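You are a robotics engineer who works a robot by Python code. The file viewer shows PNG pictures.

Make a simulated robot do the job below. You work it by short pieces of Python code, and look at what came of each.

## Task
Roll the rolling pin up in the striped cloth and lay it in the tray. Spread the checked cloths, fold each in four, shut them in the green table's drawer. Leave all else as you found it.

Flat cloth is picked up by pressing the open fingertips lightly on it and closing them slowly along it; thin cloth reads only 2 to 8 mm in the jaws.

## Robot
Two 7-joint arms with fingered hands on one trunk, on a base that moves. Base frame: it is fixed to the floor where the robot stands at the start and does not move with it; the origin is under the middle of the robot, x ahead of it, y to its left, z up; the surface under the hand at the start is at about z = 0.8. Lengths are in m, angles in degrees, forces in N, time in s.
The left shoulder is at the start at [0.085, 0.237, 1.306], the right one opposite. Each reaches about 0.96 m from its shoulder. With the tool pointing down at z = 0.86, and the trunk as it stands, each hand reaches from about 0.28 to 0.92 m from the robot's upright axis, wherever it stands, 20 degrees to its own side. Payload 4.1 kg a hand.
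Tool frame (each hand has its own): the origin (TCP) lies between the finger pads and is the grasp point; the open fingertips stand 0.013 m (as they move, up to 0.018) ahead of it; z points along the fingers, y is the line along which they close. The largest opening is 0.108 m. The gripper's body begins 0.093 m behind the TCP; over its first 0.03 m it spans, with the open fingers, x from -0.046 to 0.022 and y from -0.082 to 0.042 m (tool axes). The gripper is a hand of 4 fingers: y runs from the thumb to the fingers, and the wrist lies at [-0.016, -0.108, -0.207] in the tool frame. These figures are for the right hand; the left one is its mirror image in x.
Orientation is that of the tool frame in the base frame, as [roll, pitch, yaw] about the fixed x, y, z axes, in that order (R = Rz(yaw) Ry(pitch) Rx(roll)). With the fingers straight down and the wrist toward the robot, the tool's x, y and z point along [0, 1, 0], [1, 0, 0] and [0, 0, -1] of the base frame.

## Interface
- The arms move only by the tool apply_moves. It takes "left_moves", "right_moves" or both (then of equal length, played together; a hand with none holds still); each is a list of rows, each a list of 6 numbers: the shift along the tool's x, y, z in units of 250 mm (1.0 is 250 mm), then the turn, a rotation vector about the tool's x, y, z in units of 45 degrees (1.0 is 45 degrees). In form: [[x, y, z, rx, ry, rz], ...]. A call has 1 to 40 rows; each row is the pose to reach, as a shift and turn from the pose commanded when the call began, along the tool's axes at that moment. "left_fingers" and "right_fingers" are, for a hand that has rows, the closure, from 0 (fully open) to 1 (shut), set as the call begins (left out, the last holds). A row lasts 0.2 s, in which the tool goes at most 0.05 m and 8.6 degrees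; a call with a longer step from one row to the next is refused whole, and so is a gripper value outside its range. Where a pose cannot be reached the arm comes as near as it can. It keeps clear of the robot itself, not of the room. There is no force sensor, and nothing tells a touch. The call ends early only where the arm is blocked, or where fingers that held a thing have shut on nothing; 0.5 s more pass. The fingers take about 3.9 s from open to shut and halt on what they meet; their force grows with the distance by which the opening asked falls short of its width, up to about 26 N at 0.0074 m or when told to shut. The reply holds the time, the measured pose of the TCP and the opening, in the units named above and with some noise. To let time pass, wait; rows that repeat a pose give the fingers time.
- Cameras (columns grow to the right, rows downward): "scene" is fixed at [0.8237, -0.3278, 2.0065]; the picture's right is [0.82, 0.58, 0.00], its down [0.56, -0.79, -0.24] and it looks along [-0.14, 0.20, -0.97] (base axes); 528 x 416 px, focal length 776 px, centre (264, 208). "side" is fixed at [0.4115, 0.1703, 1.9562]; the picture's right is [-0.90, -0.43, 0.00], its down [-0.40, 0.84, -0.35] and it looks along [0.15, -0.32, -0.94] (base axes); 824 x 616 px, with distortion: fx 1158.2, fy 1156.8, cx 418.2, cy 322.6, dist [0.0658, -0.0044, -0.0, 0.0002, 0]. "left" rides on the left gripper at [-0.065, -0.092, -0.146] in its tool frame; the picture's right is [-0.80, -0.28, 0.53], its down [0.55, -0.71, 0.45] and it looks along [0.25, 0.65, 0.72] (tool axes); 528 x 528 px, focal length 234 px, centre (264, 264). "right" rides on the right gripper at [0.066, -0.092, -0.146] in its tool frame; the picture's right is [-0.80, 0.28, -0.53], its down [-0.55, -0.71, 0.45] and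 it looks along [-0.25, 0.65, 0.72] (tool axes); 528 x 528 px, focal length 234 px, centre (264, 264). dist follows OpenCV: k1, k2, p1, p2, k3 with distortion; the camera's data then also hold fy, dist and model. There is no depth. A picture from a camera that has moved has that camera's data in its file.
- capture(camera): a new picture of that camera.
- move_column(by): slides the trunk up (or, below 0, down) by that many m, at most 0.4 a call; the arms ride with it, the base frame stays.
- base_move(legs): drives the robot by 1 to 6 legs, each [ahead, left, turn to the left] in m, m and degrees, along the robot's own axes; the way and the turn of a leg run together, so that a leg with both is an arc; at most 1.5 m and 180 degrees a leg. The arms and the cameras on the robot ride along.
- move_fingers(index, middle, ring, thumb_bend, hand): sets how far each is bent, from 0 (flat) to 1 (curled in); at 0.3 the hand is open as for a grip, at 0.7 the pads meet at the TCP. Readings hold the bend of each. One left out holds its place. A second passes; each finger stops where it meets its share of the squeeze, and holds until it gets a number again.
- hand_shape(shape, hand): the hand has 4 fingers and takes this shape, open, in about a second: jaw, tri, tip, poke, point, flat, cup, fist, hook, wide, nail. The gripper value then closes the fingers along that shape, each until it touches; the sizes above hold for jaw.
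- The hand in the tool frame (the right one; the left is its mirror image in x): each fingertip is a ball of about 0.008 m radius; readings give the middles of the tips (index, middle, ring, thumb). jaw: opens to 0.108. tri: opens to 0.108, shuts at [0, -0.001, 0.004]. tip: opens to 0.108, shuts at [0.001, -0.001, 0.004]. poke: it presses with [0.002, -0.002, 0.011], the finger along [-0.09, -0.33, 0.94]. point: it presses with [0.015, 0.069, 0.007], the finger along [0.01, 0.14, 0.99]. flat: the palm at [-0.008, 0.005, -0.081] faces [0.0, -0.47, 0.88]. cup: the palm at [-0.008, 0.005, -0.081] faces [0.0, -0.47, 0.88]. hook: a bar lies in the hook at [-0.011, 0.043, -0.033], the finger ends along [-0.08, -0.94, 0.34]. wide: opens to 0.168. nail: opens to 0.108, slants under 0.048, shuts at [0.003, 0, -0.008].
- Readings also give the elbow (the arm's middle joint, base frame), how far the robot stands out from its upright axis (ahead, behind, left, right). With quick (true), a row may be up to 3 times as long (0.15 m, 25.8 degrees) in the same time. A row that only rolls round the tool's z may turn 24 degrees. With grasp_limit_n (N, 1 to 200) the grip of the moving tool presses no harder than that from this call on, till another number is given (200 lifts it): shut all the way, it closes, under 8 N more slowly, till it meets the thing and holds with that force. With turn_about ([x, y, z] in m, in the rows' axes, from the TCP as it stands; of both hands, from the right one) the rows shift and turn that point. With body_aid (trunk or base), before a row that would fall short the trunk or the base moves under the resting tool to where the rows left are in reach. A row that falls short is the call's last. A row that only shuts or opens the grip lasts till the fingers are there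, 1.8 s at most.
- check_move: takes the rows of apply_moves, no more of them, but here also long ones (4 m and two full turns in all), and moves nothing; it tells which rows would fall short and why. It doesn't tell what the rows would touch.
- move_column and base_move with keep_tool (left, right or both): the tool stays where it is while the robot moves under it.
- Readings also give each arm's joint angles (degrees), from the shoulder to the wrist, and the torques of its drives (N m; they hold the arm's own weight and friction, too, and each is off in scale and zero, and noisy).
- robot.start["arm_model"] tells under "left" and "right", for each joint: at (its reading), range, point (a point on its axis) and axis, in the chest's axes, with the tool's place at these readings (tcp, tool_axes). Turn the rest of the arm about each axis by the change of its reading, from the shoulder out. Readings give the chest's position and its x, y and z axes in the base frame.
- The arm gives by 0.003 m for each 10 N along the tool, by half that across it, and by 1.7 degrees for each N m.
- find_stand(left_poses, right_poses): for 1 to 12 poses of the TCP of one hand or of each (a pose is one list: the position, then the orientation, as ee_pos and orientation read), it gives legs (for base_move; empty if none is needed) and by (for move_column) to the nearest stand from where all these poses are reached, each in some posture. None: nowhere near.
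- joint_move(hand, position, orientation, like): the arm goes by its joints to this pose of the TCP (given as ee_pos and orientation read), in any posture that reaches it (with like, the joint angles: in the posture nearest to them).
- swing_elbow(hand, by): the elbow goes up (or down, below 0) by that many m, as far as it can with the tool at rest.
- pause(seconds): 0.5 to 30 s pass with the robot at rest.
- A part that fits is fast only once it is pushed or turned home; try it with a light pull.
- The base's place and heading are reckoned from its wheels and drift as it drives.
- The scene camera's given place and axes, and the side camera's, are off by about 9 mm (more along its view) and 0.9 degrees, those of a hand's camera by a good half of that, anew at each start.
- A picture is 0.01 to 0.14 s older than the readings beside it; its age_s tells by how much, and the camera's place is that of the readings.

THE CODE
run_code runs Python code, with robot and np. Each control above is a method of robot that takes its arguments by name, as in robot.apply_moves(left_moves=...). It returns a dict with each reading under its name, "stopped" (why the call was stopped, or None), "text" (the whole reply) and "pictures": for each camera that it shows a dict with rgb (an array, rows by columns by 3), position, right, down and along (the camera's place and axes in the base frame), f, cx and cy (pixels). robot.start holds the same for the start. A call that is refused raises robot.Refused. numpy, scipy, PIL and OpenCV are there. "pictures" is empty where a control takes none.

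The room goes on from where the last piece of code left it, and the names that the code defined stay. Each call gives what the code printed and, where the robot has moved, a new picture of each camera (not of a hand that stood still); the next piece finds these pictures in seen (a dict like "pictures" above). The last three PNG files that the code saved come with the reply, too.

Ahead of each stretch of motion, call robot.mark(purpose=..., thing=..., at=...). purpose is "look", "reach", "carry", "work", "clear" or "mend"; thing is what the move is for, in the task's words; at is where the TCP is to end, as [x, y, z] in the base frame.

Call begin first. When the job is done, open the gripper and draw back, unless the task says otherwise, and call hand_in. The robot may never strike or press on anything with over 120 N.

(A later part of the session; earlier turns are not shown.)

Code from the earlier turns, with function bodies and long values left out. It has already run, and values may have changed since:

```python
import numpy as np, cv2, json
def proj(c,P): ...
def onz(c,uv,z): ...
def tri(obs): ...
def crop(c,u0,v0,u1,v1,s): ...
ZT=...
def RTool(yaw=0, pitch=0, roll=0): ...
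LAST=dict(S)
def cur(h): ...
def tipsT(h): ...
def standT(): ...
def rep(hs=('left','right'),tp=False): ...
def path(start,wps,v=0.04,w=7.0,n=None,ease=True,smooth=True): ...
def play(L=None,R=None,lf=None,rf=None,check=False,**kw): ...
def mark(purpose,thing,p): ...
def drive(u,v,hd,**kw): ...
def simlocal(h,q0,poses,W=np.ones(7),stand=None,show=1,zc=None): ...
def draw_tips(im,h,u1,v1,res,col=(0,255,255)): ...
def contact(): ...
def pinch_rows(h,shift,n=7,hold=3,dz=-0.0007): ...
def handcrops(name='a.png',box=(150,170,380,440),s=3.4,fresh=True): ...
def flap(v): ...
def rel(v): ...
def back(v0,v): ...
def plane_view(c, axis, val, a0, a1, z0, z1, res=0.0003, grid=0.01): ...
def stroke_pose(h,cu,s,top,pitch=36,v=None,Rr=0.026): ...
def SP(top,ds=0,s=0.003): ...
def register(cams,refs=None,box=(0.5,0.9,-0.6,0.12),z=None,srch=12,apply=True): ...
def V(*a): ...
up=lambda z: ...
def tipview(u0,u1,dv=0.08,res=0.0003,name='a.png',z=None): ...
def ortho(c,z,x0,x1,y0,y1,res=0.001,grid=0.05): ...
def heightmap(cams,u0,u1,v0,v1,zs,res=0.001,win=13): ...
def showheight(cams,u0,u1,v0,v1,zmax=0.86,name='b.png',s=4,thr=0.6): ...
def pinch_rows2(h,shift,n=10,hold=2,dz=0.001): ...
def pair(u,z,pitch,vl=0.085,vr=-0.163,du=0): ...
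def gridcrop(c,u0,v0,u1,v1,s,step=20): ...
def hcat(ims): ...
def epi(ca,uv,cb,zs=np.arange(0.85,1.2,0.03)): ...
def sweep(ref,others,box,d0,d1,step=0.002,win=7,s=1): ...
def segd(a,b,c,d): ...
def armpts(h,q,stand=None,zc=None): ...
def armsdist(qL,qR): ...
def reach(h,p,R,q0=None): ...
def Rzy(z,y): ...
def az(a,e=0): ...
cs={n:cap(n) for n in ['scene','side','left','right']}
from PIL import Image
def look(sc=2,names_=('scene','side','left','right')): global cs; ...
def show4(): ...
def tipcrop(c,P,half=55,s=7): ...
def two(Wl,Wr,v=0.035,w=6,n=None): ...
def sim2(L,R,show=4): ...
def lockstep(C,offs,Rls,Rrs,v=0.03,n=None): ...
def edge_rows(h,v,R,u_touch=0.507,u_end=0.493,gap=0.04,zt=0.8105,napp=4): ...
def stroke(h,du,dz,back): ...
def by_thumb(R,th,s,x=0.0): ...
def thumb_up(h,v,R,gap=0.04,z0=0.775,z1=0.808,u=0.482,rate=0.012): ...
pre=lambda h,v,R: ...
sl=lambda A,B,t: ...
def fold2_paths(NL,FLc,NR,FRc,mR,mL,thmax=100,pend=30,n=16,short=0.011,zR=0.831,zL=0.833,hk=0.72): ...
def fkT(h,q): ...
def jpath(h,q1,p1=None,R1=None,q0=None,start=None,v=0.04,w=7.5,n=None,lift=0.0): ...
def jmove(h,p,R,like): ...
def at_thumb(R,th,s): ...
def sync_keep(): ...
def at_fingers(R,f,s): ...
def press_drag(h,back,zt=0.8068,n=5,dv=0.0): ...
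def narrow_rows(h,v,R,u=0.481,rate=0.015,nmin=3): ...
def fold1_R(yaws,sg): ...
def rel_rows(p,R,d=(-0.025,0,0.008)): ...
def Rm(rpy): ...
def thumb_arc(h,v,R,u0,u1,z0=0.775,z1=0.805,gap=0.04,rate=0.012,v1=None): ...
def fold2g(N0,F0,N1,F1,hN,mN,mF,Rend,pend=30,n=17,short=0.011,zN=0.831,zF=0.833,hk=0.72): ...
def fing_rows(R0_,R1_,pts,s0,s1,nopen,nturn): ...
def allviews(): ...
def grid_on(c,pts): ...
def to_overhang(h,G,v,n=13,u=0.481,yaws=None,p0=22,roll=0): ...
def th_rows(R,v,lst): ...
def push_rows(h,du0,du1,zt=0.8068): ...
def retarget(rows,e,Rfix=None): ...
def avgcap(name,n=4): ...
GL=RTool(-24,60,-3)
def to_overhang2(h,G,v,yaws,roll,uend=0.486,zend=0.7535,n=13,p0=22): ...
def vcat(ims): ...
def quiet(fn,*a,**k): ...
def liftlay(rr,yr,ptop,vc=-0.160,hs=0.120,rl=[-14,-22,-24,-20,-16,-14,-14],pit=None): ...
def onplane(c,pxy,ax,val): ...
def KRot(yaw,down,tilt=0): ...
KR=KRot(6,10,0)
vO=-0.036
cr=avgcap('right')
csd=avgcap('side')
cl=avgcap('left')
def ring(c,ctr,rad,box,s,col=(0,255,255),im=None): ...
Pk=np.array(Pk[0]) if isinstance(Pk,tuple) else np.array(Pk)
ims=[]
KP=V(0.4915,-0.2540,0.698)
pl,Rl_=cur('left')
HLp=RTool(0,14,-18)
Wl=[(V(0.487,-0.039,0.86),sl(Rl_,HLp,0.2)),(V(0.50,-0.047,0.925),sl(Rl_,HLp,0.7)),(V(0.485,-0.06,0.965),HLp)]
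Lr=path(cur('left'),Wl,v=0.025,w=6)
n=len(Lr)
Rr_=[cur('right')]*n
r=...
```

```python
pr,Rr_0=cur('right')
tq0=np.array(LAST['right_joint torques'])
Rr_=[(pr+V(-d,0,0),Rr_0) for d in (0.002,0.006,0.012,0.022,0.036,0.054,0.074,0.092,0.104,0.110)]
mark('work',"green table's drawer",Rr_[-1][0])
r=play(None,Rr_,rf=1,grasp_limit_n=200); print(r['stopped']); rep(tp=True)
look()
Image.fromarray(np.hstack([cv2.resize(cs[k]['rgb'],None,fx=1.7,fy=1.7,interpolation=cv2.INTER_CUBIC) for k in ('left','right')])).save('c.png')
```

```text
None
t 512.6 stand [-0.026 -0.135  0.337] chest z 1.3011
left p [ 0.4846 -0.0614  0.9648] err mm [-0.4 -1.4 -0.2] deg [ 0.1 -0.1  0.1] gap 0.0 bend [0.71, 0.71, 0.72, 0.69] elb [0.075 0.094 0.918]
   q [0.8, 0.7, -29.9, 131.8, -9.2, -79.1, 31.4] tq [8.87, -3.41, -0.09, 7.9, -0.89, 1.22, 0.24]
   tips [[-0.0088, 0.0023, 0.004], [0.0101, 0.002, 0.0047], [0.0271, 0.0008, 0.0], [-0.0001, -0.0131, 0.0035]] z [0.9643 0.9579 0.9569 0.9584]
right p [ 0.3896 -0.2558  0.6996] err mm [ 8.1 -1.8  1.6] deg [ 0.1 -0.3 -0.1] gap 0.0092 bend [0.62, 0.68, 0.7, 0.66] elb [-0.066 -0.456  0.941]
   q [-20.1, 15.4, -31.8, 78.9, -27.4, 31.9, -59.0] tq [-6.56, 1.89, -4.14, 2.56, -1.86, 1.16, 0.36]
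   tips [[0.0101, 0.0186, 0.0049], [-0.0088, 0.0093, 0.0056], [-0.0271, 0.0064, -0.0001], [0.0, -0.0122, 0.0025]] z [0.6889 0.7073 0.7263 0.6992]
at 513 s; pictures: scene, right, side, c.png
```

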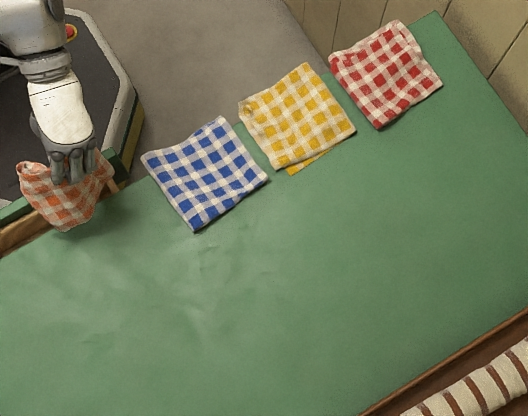

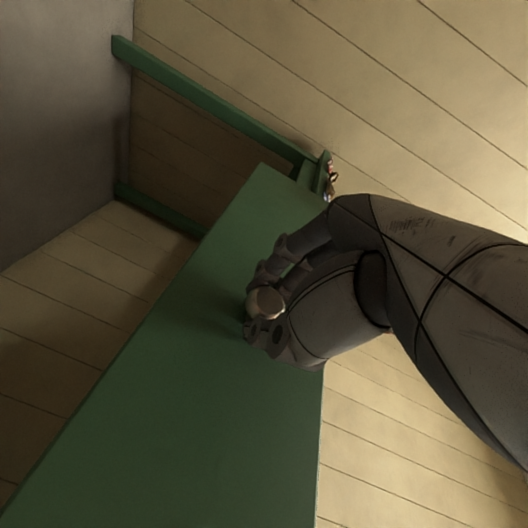

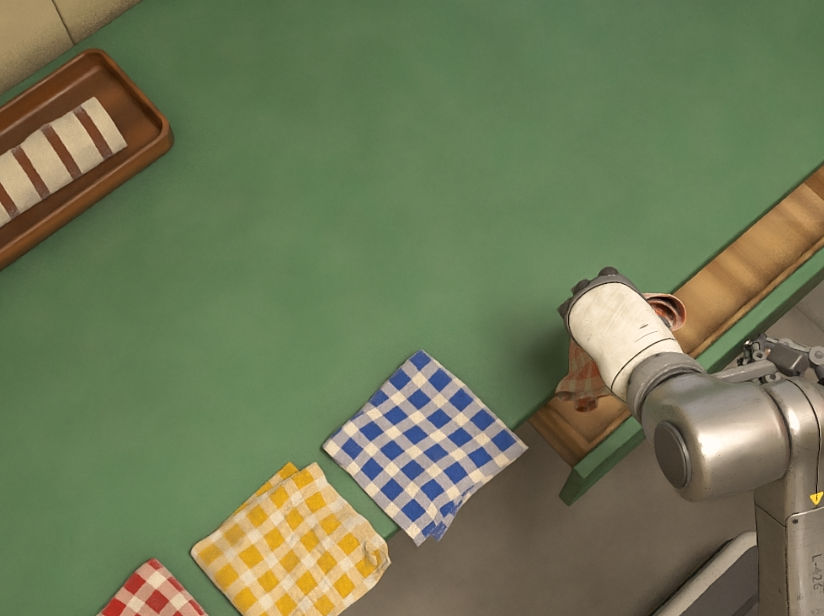

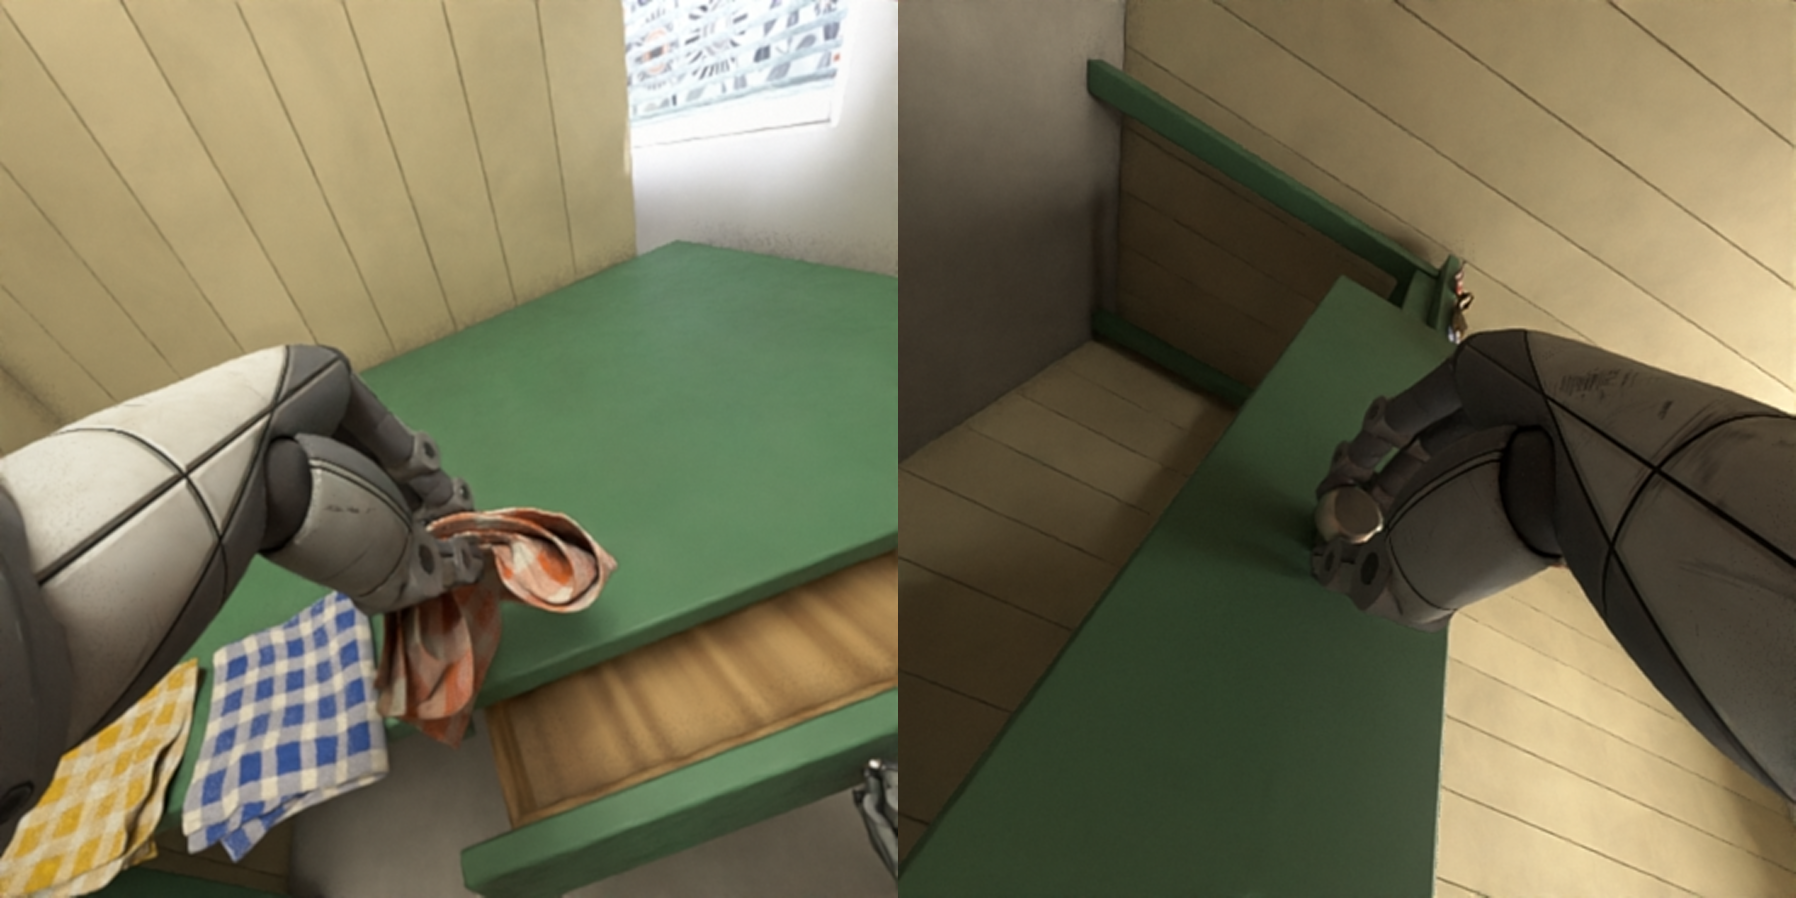

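```python
cl=avgcap('left'); csd=avgcap('side'); csc=avgcap('scene')
Image.fromarray(hcat([crop(cl,250,390,400,528,6),crop(csd,510,370,660,510,6)])).save('a.png')
Image.fromarray(vcat([hcat([ortho(c_,z_,0.38,0.56,-0.52,0.06,0.0006,0.02) for c_ in (cl,csd)]) for z_ in (0.645,0.74,0.765)])).save('b.png')
```

```text
at 513 s; pictures: a.png, b.png
```

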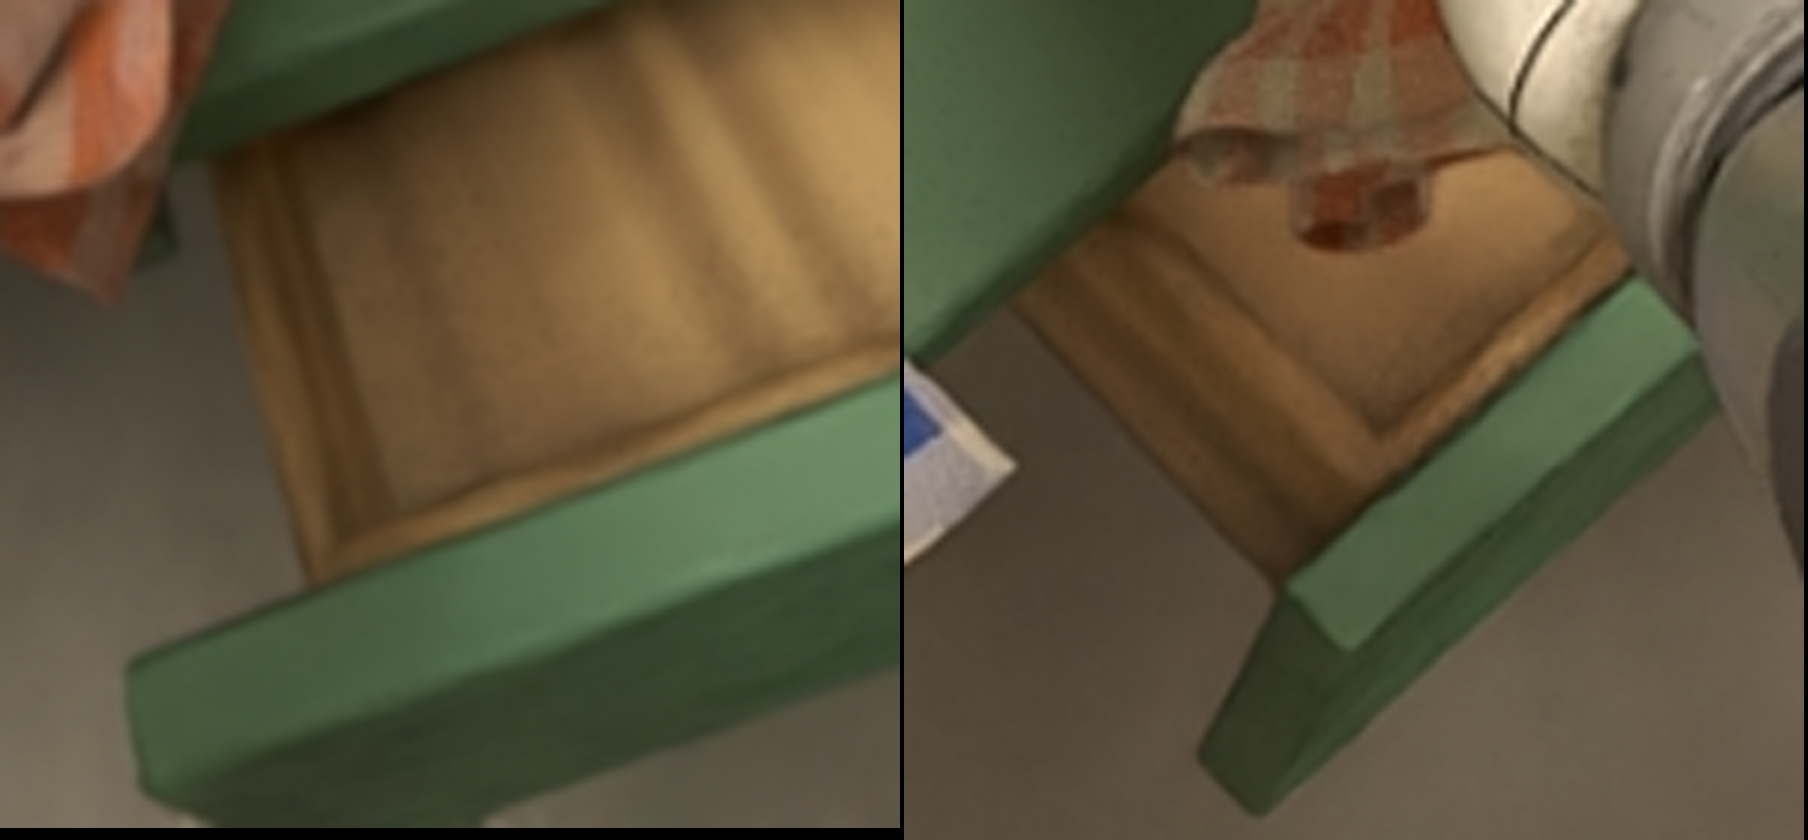

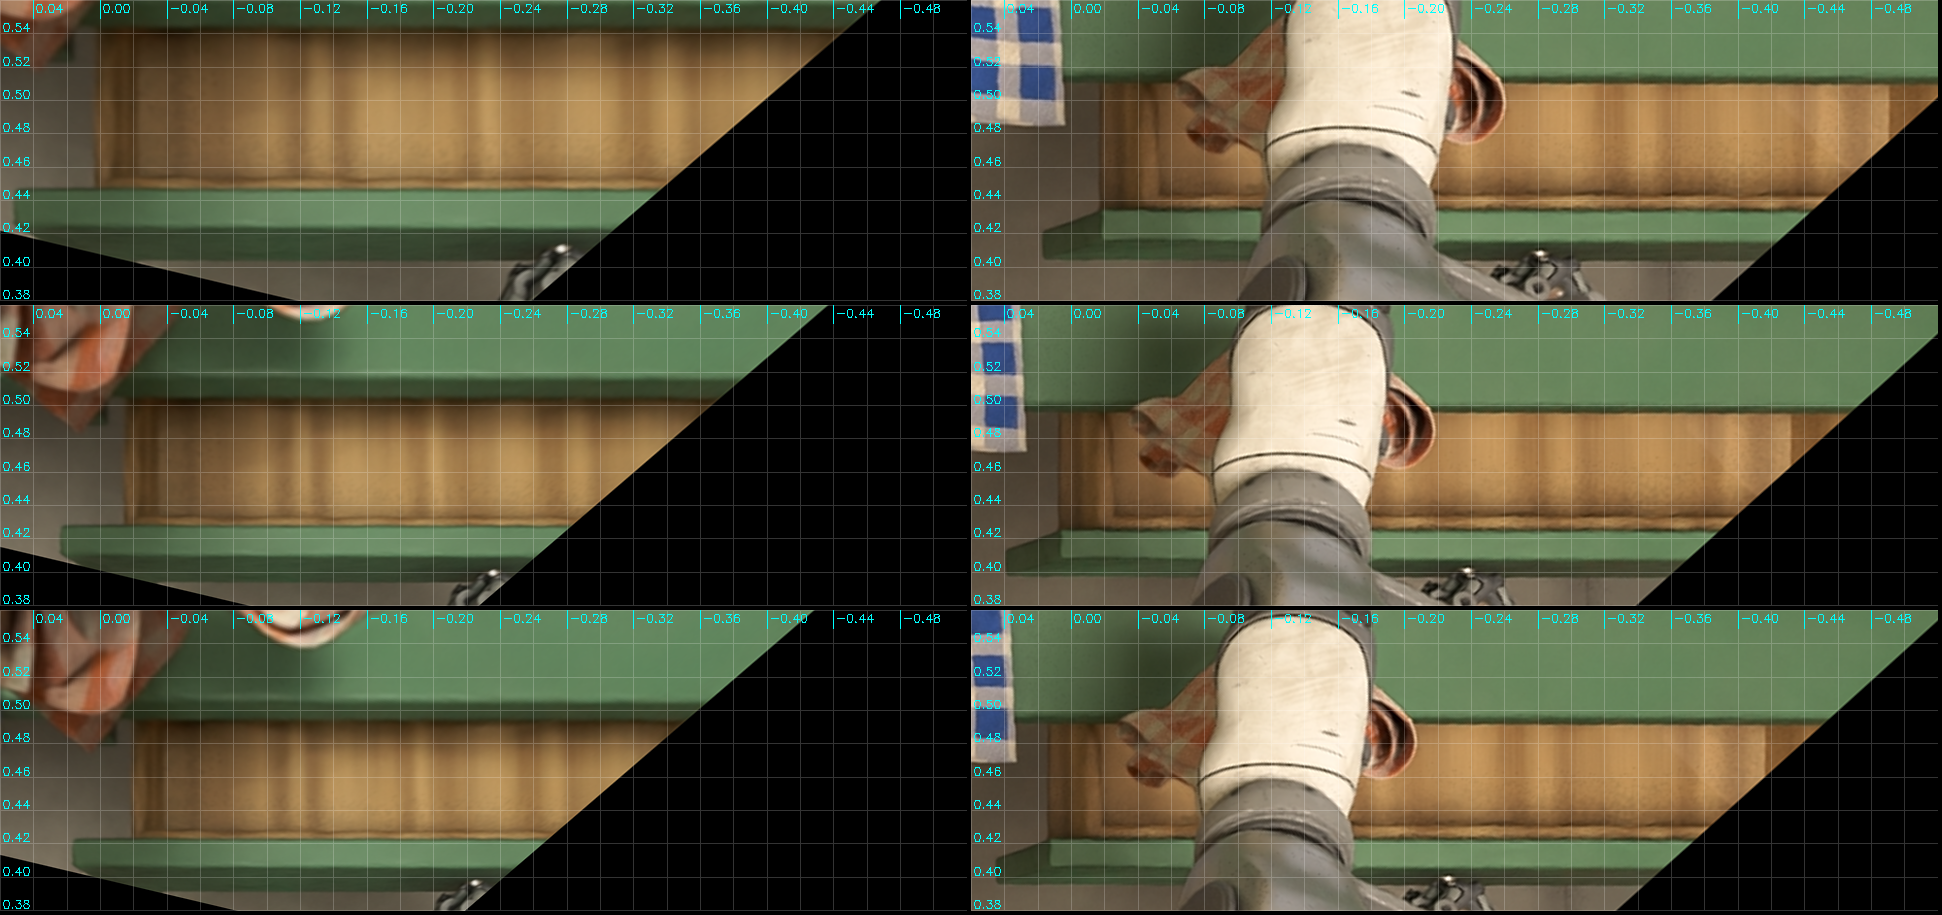

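```python
print('inner top corner',tri([(cl,(304.6,482.2)),(csd,(588.1,442.4))]))
print('panel top back-left',tri([(cl,(270.7,500.9)),(csd,(573.6,467.9))]))
print('panel top front-left',tri([(cl,(273.3,521.0)),(csd,(583.6,477.5))]))
print('panel bottom front-left (side ray on u=0.405)',onz(csd,(568.5,505.5),0.63))
print(cl['position'])
for nm,pp,RR in [('right slot',(0.34,-0.405,0.67),RTool(0,-10,-18)),('mid',(0.34,-0.255,0.67),RTool(0,-10,-18)),('left',(0.34,-0.105,0.67),RTool(0,-10,-18)),('right slot side',(0.38,-0.39,0.67),RTool(-90,-10,-10))]:
    for bu in (-0.09,-0.13):
        s=standT(); p_=V(*pp)+V(s[0]-bu,0,0)
        q,e,_=reach('left',p_,RR); print(nm,bu,np.round(q),round(float(e),4))
```

```text
inner top corner (array([ 0.4314, -0.0221,  0.7491]), [array([-0.2, -1.9]), array([0.7, 1.4])])
panel top back-left (array([0.421 , 0.0141, 0.7706]), [array([-0., -0.]), array([-0. ,  0.1])])
panel top front-left (array([0.4065, 0.014 , 0.7729]), [array([-0. , -0.3]), array([0.1, 0.2])])
panel bottom front-left (side ray on u=0.405) [0.4064 0.0127 0.63  ]
[ 0.3565 -0.0807  1.0983]
right slot -0.09 [ 14. -23. -55.  49. -24. -50.  81.] 0.0
right slot -0.13 [ 23. -23. -56.  42. -17. -47.  83.] 0.0
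mid -0.09 [ -4. -14. -40.  77. -21. -53.  51.] 0.0
mid -0.13 [  3. -15. -37.  72. -18. -53.  50.] 0.0
left -0.09 [ -9.  -2. -31.  94.  -6. -57.  35.] 0.0
left -0.13 [ -3.  -2. -29.  90.  -3. -57.  35.] 0.0
right slot side -0.09 [ 56. -23. -84.  23.  89. -43. -40.] 0.006
right slot side -0.13 [ 57. -22. -82.  21.  90. -41. -43.] 0.019
at 513 s; pictures: none, as the robot has not moved
```

```python
s=standT()
mark('work',"green table's drawer",cur('right')[0]+V(-0.07,0,0))
r=drive(s[0]-0.07,s[1],0.0); print(r['stopped']); rep(tp=True)
look()
Image.fromarray(np.hstack([cv2.resize(cs[k]['rgb'],None,fx=1.7,fy=1.7,interpolation=cv2.INTER_CUBIC) for k in ('left','right')])).save('c.png')
```

```text
None
t 514.3 stand [-0.098 -0.138 -0.163] chest z 1.301
left p [ 0.4135 -0.0646  0.9654] err mm [0. 0. 0.] deg [0. 0. 0.] gap 0.0 bend [0.71, 0.71, 0.72, 0.69] elb [0.007 0.093 0.918]
   q [0.9, 0.7, -29.9, 131.7, -9.2, -79.1, 31.4] tq [9.23, -3.16, 0.7, 7.87, -0.95, 1.11, 0.07]
   tips [[-0.0088, 0.0023, 0.004], [0.0101, 0.002, 0.0047], [0.0271, 0.0008, 0.0], [-0.0001, -0.0131, 0.0035]] z [0.9649 0.9585 0.9575 0.959 ]
right p [ 0.3103 -0.2565  0.6998] err mm [0. 0. 0.] deg [0. 0. 0.] gap 0.0103 bend [0.62, 0.67, 0.7, 0.66] elb [-0.144 -0.457  0.943]
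   q [-20.7, 15.6, -32.1, 79.2, -27.7, 32.1, -59.1] tq [-1.73, 1.98, 2.17, 3.75, -0.05, 0.14, 0.12]
   tips [[0.0109, 0.0183, 0.0041], [-0.0093, 0.0108, 0.0058], [-0.0271, 0.0064, -0.0001], [0.0008, -0.0114, 0.0016]] z [0.6884 0.708  0.7265 0.6987]
at 515 s; pictures: scene, right, left, side, c.png
```

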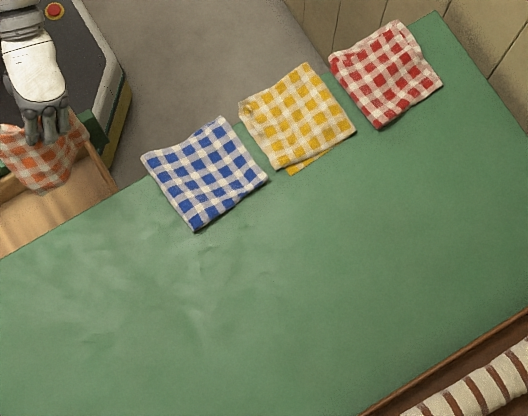

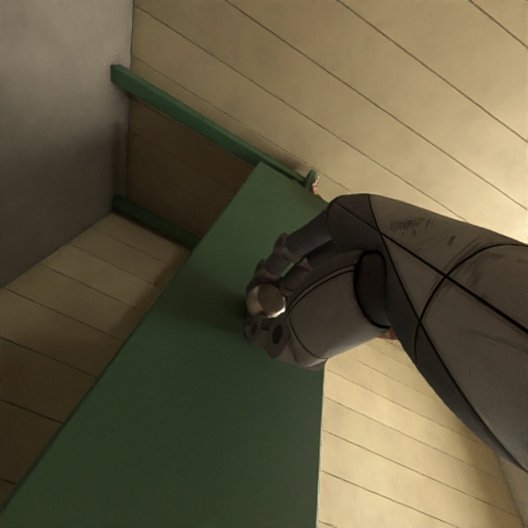

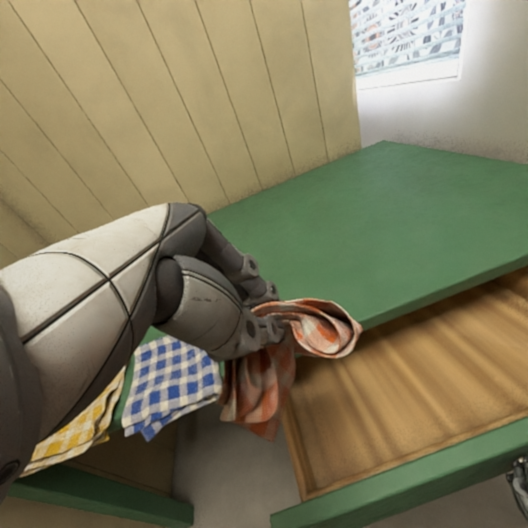

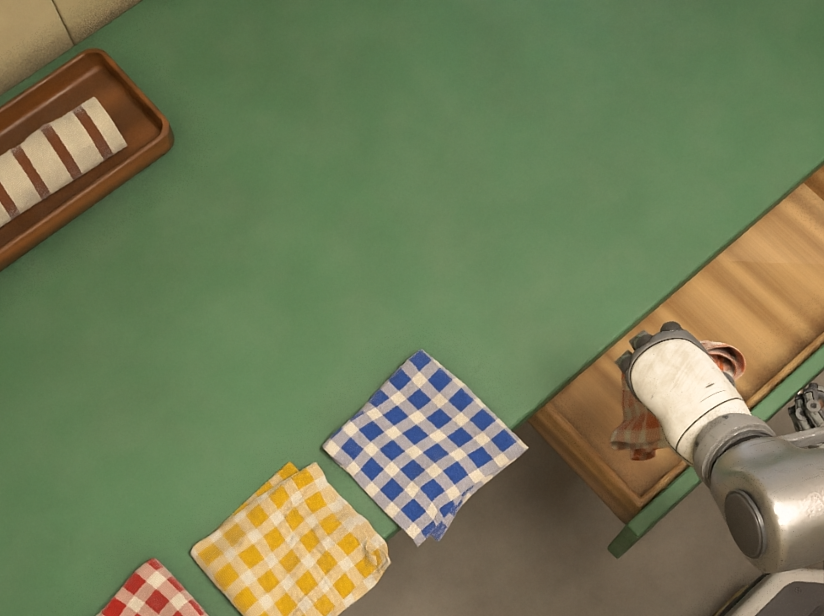

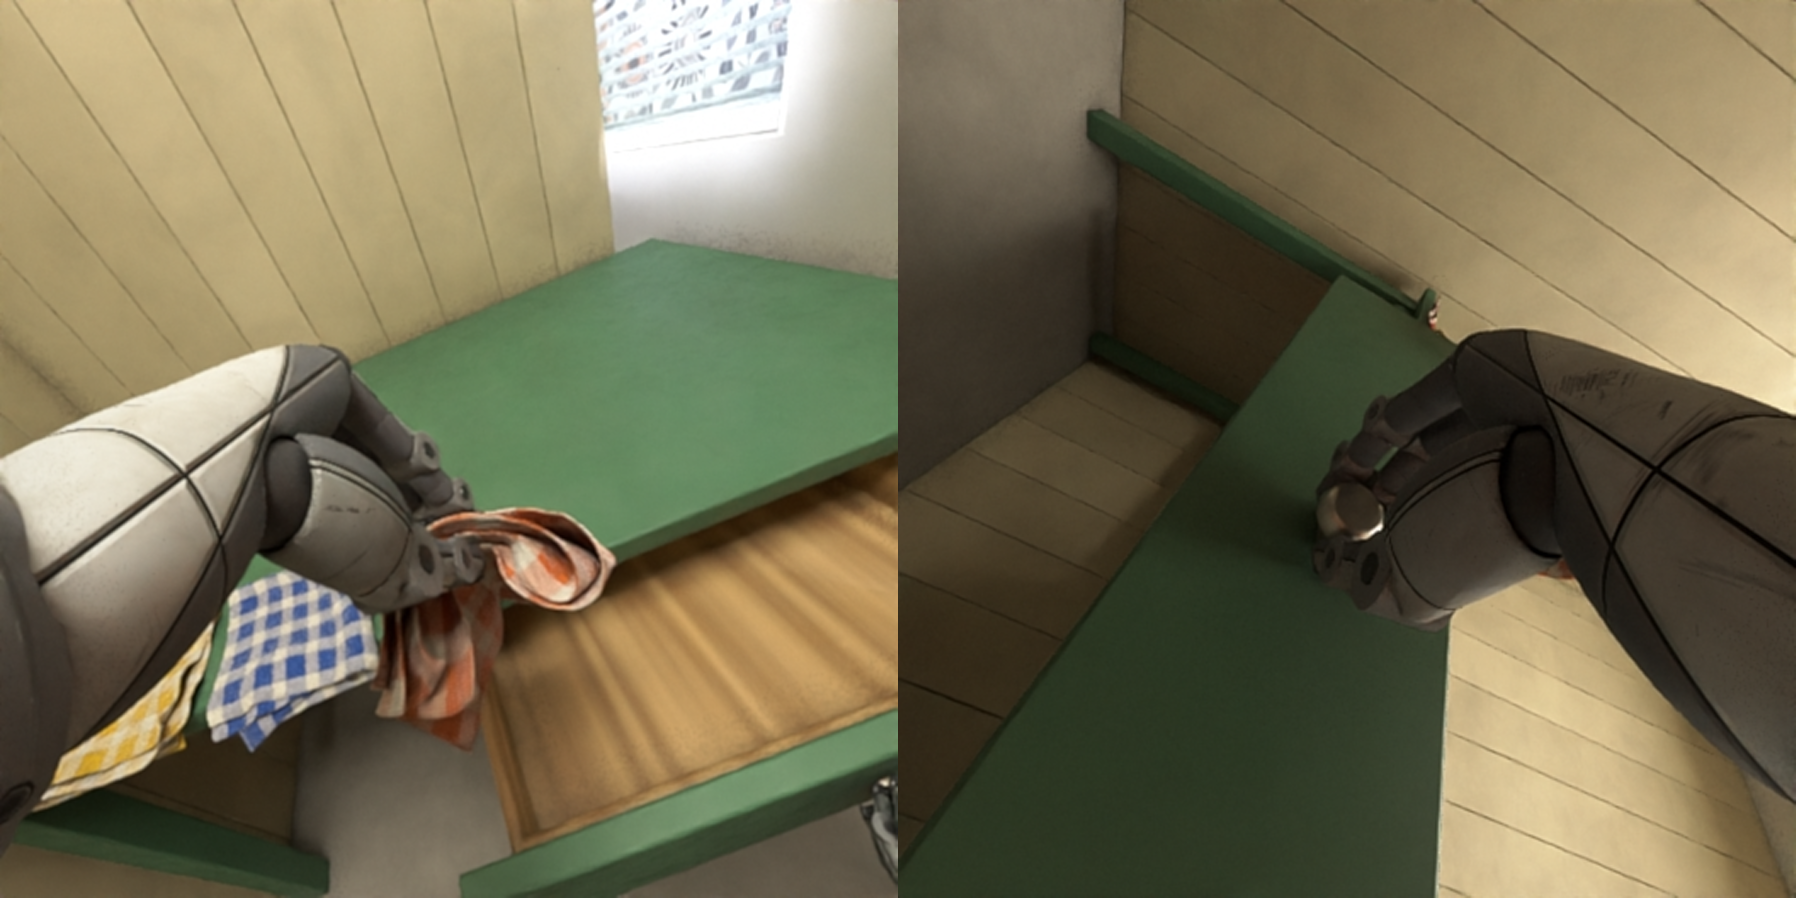

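```python
pr,Rr_0=cur('right'); pr=V(pr[0],-0.2560,0.699)
Rr_=[(pr+V(-d,0,0),Rr_0) for d in (0.008,0.022,0.038,0.054,0.070,0.082,0.088)]
mark('work',"green table's drawer",Rr_[-1][0])
r=play(None,Rr_); print(r['stopped']); rep(('right',),tp=True)
look()
Image.fromarray(cv2.resize(cs['left']['rgb'],None,fx=2,fy=2,interpolation=cv2.INTER_CUBIC)).save('c.png')
```

```text
None
t 516.6 stand [-0.098 -0.138 -0.163] chest z 1.301
right p [ 0.2308 -0.2563  0.7002] err mm [ 8.4 -0.3  1.2] deg [ 0.1 -0.4  0.1] gap 0.009 bend [0.62, 0.69, 0.7, 0.66] elb [-0.206 -0.449  0.967]
   q [-30.3, 15.5, -31.7, 82.5, -29.1, 36.6, -63.9] tq [-9.12, 2.09, -3.67, 3.17, -1.8, 2.08, 0.14]
   tips [[0.0109, 0.0176, 0.0051], [-0.0097, 0.0088, 0.004], [-0.0271, 0.0064, -0.0001], [0.0008, -0.0114, 0.0016]] z [0.6887 0.7092 0.727  0.6991]
at 517 s; pictures: scene, right, side, c.png
```

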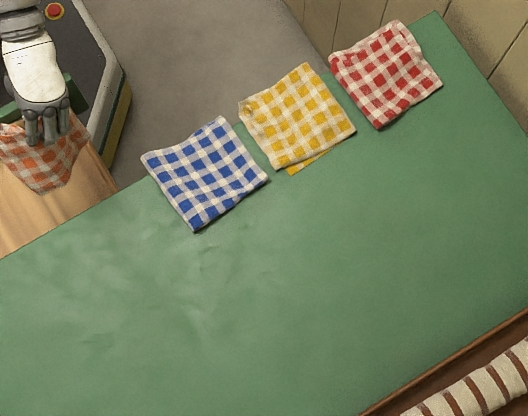

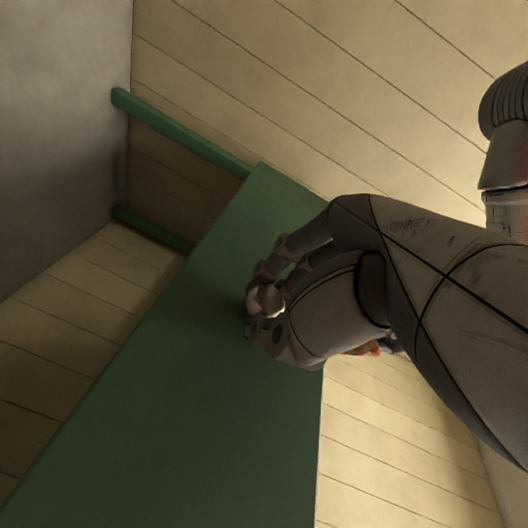

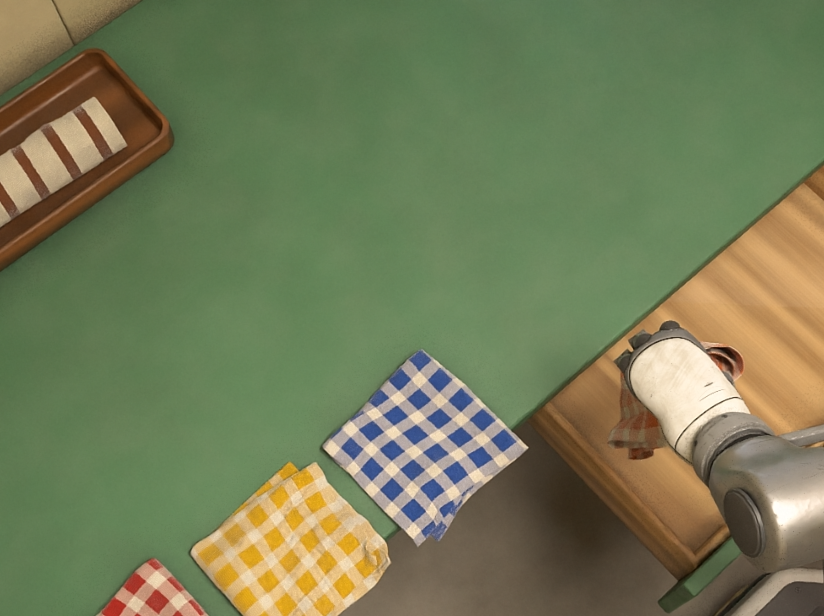

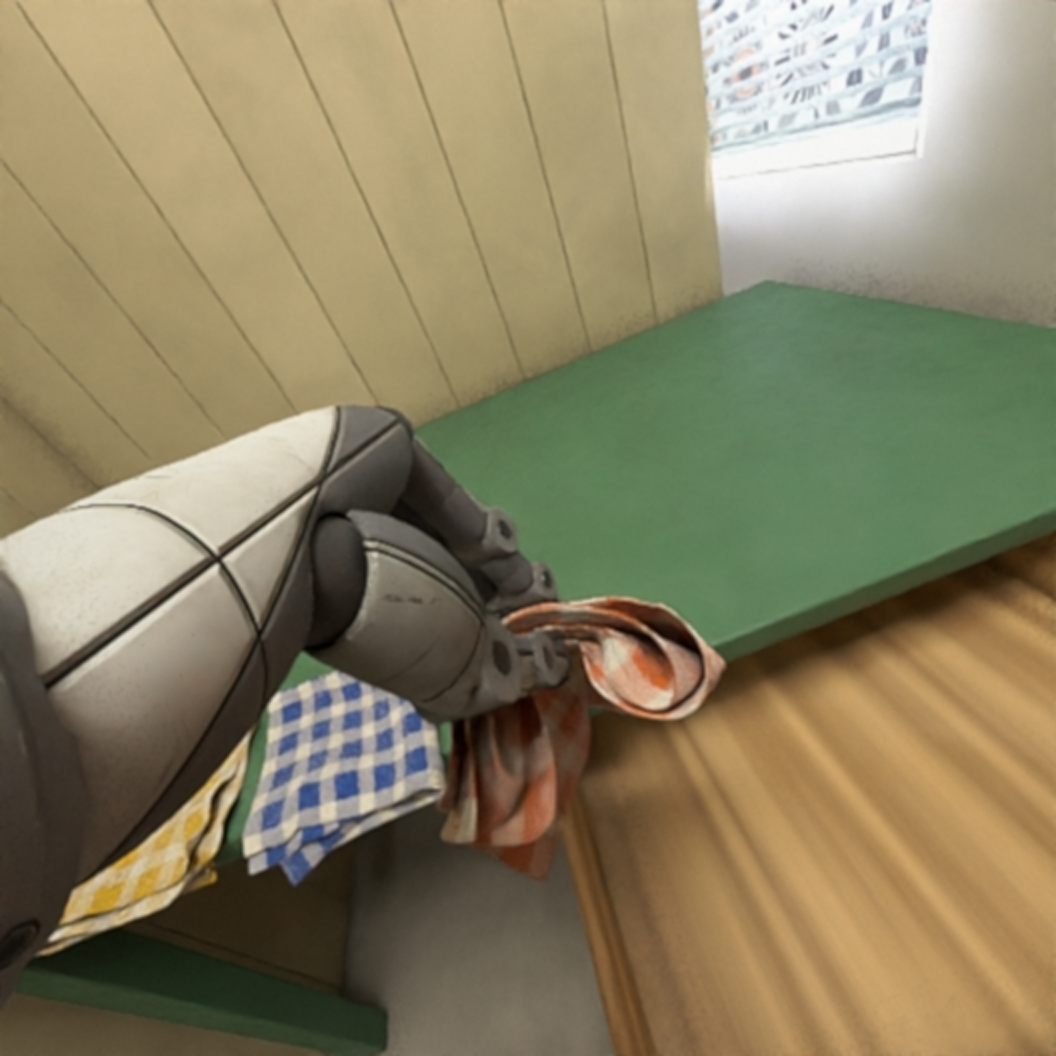

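```python
pr,Rr_0=cur('right'); pl,Rl_=cur('left')
Rp=[(pr+V(-d,0,0),Rr_0) for d in (0.007,0.018,0.030,0.042,0.052,0.058,0.060)]
sim2(None,Rp,show=3); r=play(None,Rp,check=True)
ZF=0.652
def lay_path(vc,uf,zf,L=0.115,roll=-18,yaw=0,pend=-25):
    # uf: where the free end is to rest
    W=[(V(uf+0.012,vc,zf+L+0.045),RTool(yaw,0,roll)),(V(uf+0.010,vc,zf+L+0.005),RTool(yaw,-4,roll)),
       (V(uf+0.040,vc,zf+L*0.80),RTool(yaw,-12,roll)),(V(uf+0.085,vc,zf+L*0.50),RTool(yaw,-20,roll)),(V(uf+0.116,vc,zf+0.024),RTool(yaw,pend,roll*0.7))]
    return W
W=[(V(0.34,-0.14,0.92),RTool(0,7,-18))]+lay_path(-0.25,0.245,ZF)
Lr=path(cur('left'),W,v=0.03,w=6)
sim2(Lr,None,show=2); r=play(Lr,None,check=True)
```

```text
0 [ 0.215 -0.256  0.699] err 0.000 [-31  15 -32  83 -29  36 -64] elb [-0.218 -0.45   0.969]
3 [ 0.18  -0.256  0.699] err 0.000 [-35  15 -32  83 -30  39 -66] elb [-0.242 -0.446  0.982]
6 [ 0.162 -0.256  0.699] err 0.000 [-37  15 -32  84 -30  40 -68] elb [-0.253 -0.443  0.989]
min arm dist 0.422
every row is in reach
right fingertips at the last pose, as now bent (base frame): [[0.055, -0.289, 0.687], [0.055, -0.299, 0.708], [0.053, -0.3, 0.725], [0.045, -0.317, 0.697]]
0 [ 0.403 -0.075  0.96 ] err 0.000 [  0   0 -31 132 -10 -80  32] elb [-0.001  0.084  0.918]
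2 [ 0.365 -0.113  0.939] err 0.000 [ -5  -3 -38 130 -17 -80  34] elb [-0.034  0.059  0.919]
4 [ 0.331 -0.151  0.912] err 0.000 [ -9  -6 -44 127 -23 -78  37] elb [-0.067  0.038  0.923]
6 [ 0.3   -0.192  0.885] err 0.000 [-14  -8 -50 122 -28 -75  41] elb [-0.096  0.021  0.93 ]
8 [ 0.272 -0.231  0.853] err 0.000 [-18 -10 -54 115 -33 -70  45] elb [-0.118  0.008  0.937]
10 [ 0.256 -0.25   0.803] err 0.000 [-19 -10 -54 107 -33 -65  49] elb [-0.127  0.007  0.94 ]
12 [ 0.271 -0.25   0.754] err 0.000 [-14 -12 -48 100 -25 -67  48] elb [-0.094 -0.     0.935]
14 [ 0.317 -0.25   0.72 ] err 0.000 [ -4 -15 -39  89 -14 -70  46] elb [-0.026 -0.015  0.934]
16 [ 0.355 -0.25   0.684] err 0.000 [  8 -16 -34  74  -9 -72  46] elb [ 0.041 -0.025  0.944]
17 [ 0.361 -0.25   0.676] err 0.000 [ 10 -16 -33  70  -8 -71  46] elb [ 0.054 -0.028  0.948]
min arm dist 0.141
every row is in reach
left fingertips at the last pose, as now bent (base frame): [[0.229, -0.388, 0.673], [0.234, -0.37, 0.668], [0.241, -0.354, 0.67], [0.219, -0.374, 0.678]]
at 517 s; pictures: scene, side
```

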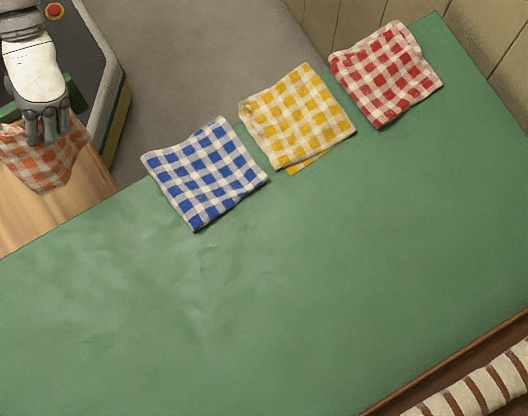

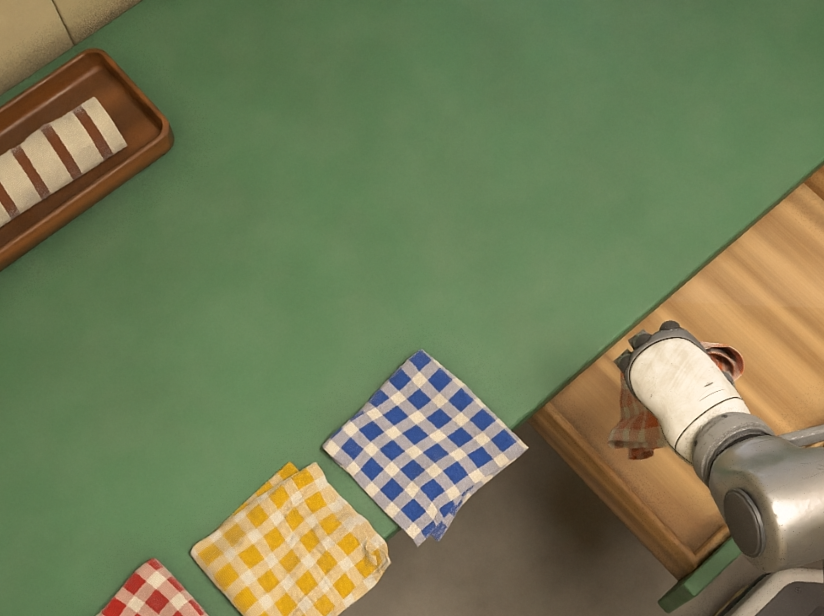

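```python
Rp2=[(pr+V(-d,0,0),Rr_0) for d in (0.03,0.06,0.075,0.09)]
r=play(None,Rp2,check=True)
Rp=[(pr+V(-d,0,0),Rr_0) for d in (0.007,0.018,0.029,0.040,0.048)]
mark('work',"green table's drawer",Rp[-1][0])
r=play(None,Rp); print(r['stopped']); rep(('right',),tp=True)
look()
Image.fromarray(cv2.resize(cs['left']['rgb'],None,fx=2,fy=2,interpolation=cv2.INTER_CUBIC)).save('c.png')
```

```text
every row is in reach
right fingertips at the last pose, as now bent (base frame): [[0.028, -0.278, 0.687], [0.027, -0.287, 0.708], [0.026, -0.289, 0.725], [0.018, -0.305, 0.697]]
None
t 518.2 stand [-0.098 -0.138 -0.163] chest z 1.301
right p [ 0.1823 -0.2564  0.7002] err mm [ 8.  -0.4  1.2] deg [ 0.1 -0.4 -0. ] gap 0.009 bend [0.62, 0.69, 0.7, 0.66] elb [-0.239 -0.444  0.984]
   q [-35.6, 15.4, -31.6, 83.3, -29.5, 39.9, -66.9] tq [-10.32, 3.29, -3.22, 2.38, -1.58, 1.64, 0.18]
   tips [[0.0109, 0.0176, 0.0051], [-0.0097, 0.0088, 0.004], [-0.0271, 0.0064, -0.0001], [0.0008, -0.0114, 0.0016]] z [0.6887 0.7092 0.727  0.6991]
at 518 s; pictures: scene, right, side, c.png
```

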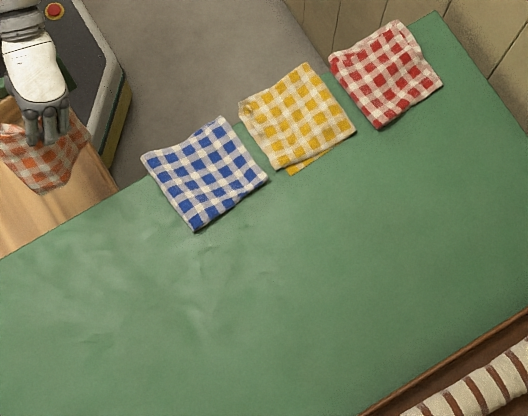

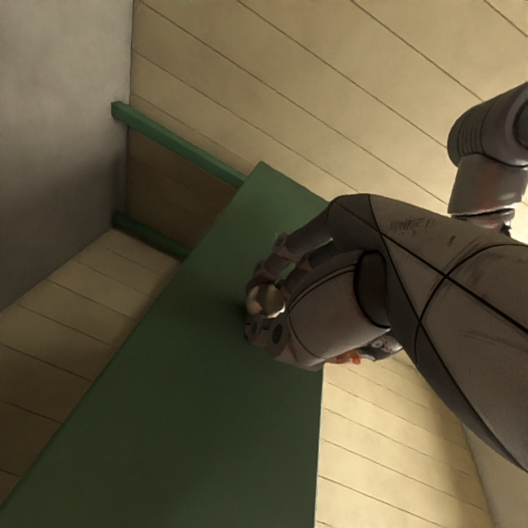

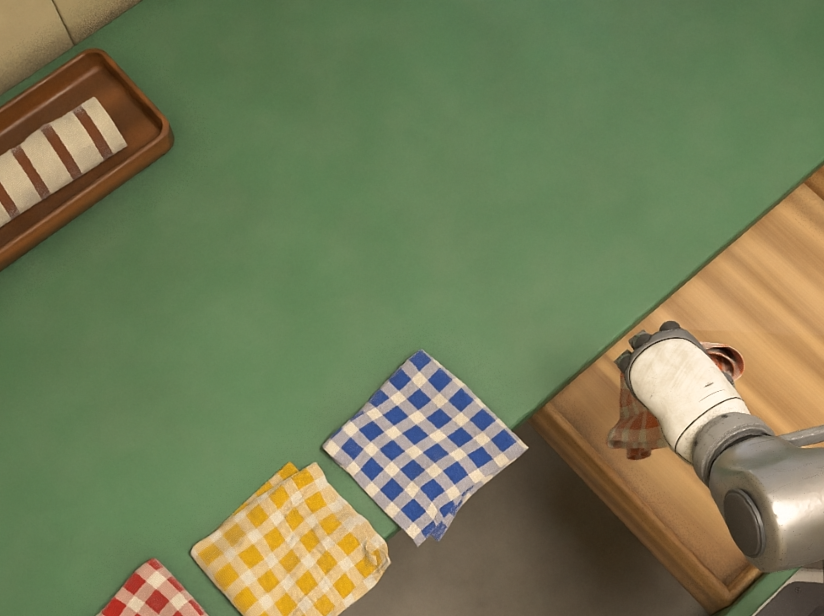

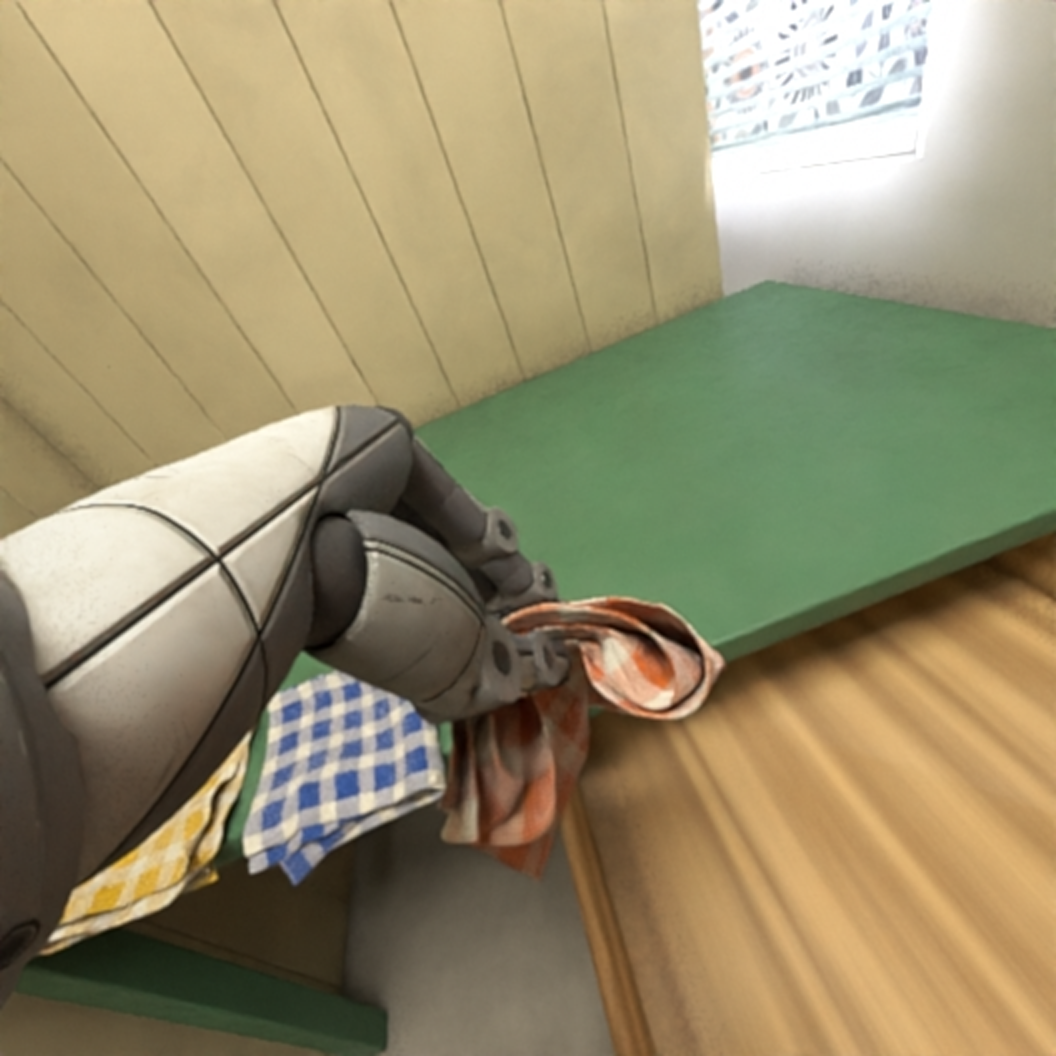

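```python
def lay_side(uc,vf,zf,L=0.115,roll=-18,yaw=-90,pend=-22):
    # vf: where the free end is to rest; trails toward -v
    return [(V(uc,vf-0.012,zf+L+0.04),RTool(yaw,0,roll)),(V(uc,vf-0.012,zf+L+0.004),RTool(yaw,-4,roll)),
       (V(uc,vf-0.042,zf+L*0.80),RTool(yaw,-11,roll)),(V(uc,vf-0.085,zf+L*0.50),RTool(yaw,-18,roll*0.9)),(V(uc,vf-0.114,zf+0.026),RTool(yaw,pend,roll*0.6))]
pl,Rl_=cur('left')
W=[(V(0.35,-0.13,0.93),RTool(-42,8,-18)),(V(0.285,-0.215,0.865),RTool(-80,2,-18))]+lay_side(0.268,-0.235,ZF)
Lr=path(cur('left'),W,v=0.03,w=7)
sim2(Lr,None,show=2); r=play(Lr,None,check=True)
```

```text
0 [ 0.408 -0.069  0.964] err 0.000 [  2   2 -29 132  -5 -80  30] elb [0.01  0.102 0.918]
2 [ 0.389 -0.088  0.955] err 0.000 [  3   7 -29 134   9 -81  24] elb [0.021 0.133 0.921]
4 [ 0.369 -0.109  0.943] err 0.000 [  5  11 -30 133  21 -81  18] elb [0.036 0.158 0.926]
6 [ 0.348 -0.133  0.928] err 0.000 [  8  14 -32 131  33 -82  12] elb [0.056 0.174 0.933]
8 [ 0.324 -0.161  0.911] err 0.000 [ 12  15 -36 127  41 -83   5] elb [0.079 0.177 0.939]
10 [ 0.3   -0.192  0.888] err 0.000 [ 16  14 -41 122  47 -83  -2] elb [0.104 0.168 0.945]
12 [ 0.28  -0.223  0.856] err 0.000 [ 20  12 -46 114  52 -83 -10] elb [0.127 0.149 0.951]
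14 [ 0.268 -0.247  0.807] err 0.000 [ 22   9 -51 105  54 -81 -18] elb [0.136 0.127 0.953]
16 [ 0.268 -0.26   0.755] err 0.000 [ 24   5 -56  94  49 -79 -17] elb [0.144 0.096 0.955]
18 [ 0.268 -0.306  0.721] err 0.000 [ 28  -4 -61  79  44 -78 -15] elb [0.158 0.032 0.969]
20 [ 0.268 -0.343  0.686] err 0.000 [ 32 -12 -67  63  39 -72 -14] elb [ 0.16  -0.025  0.987]
21 [ 0.268 -0.349  0.678] err 0.000 [ 32 -14 -68  60  38 -70 -14] elb [ 0.158 -0.037  0.991]
min arm dist 0.173
every row is in reach
left fingertips at the last pose, as now bent (base frame): [[0.098, -0.43, 0.675], [0.116, -0.436, 0.671], [0.132, -0.443, 0.673], [0.112, -0.42, 0.679]]
at 518 s; pictures: scene, side
```

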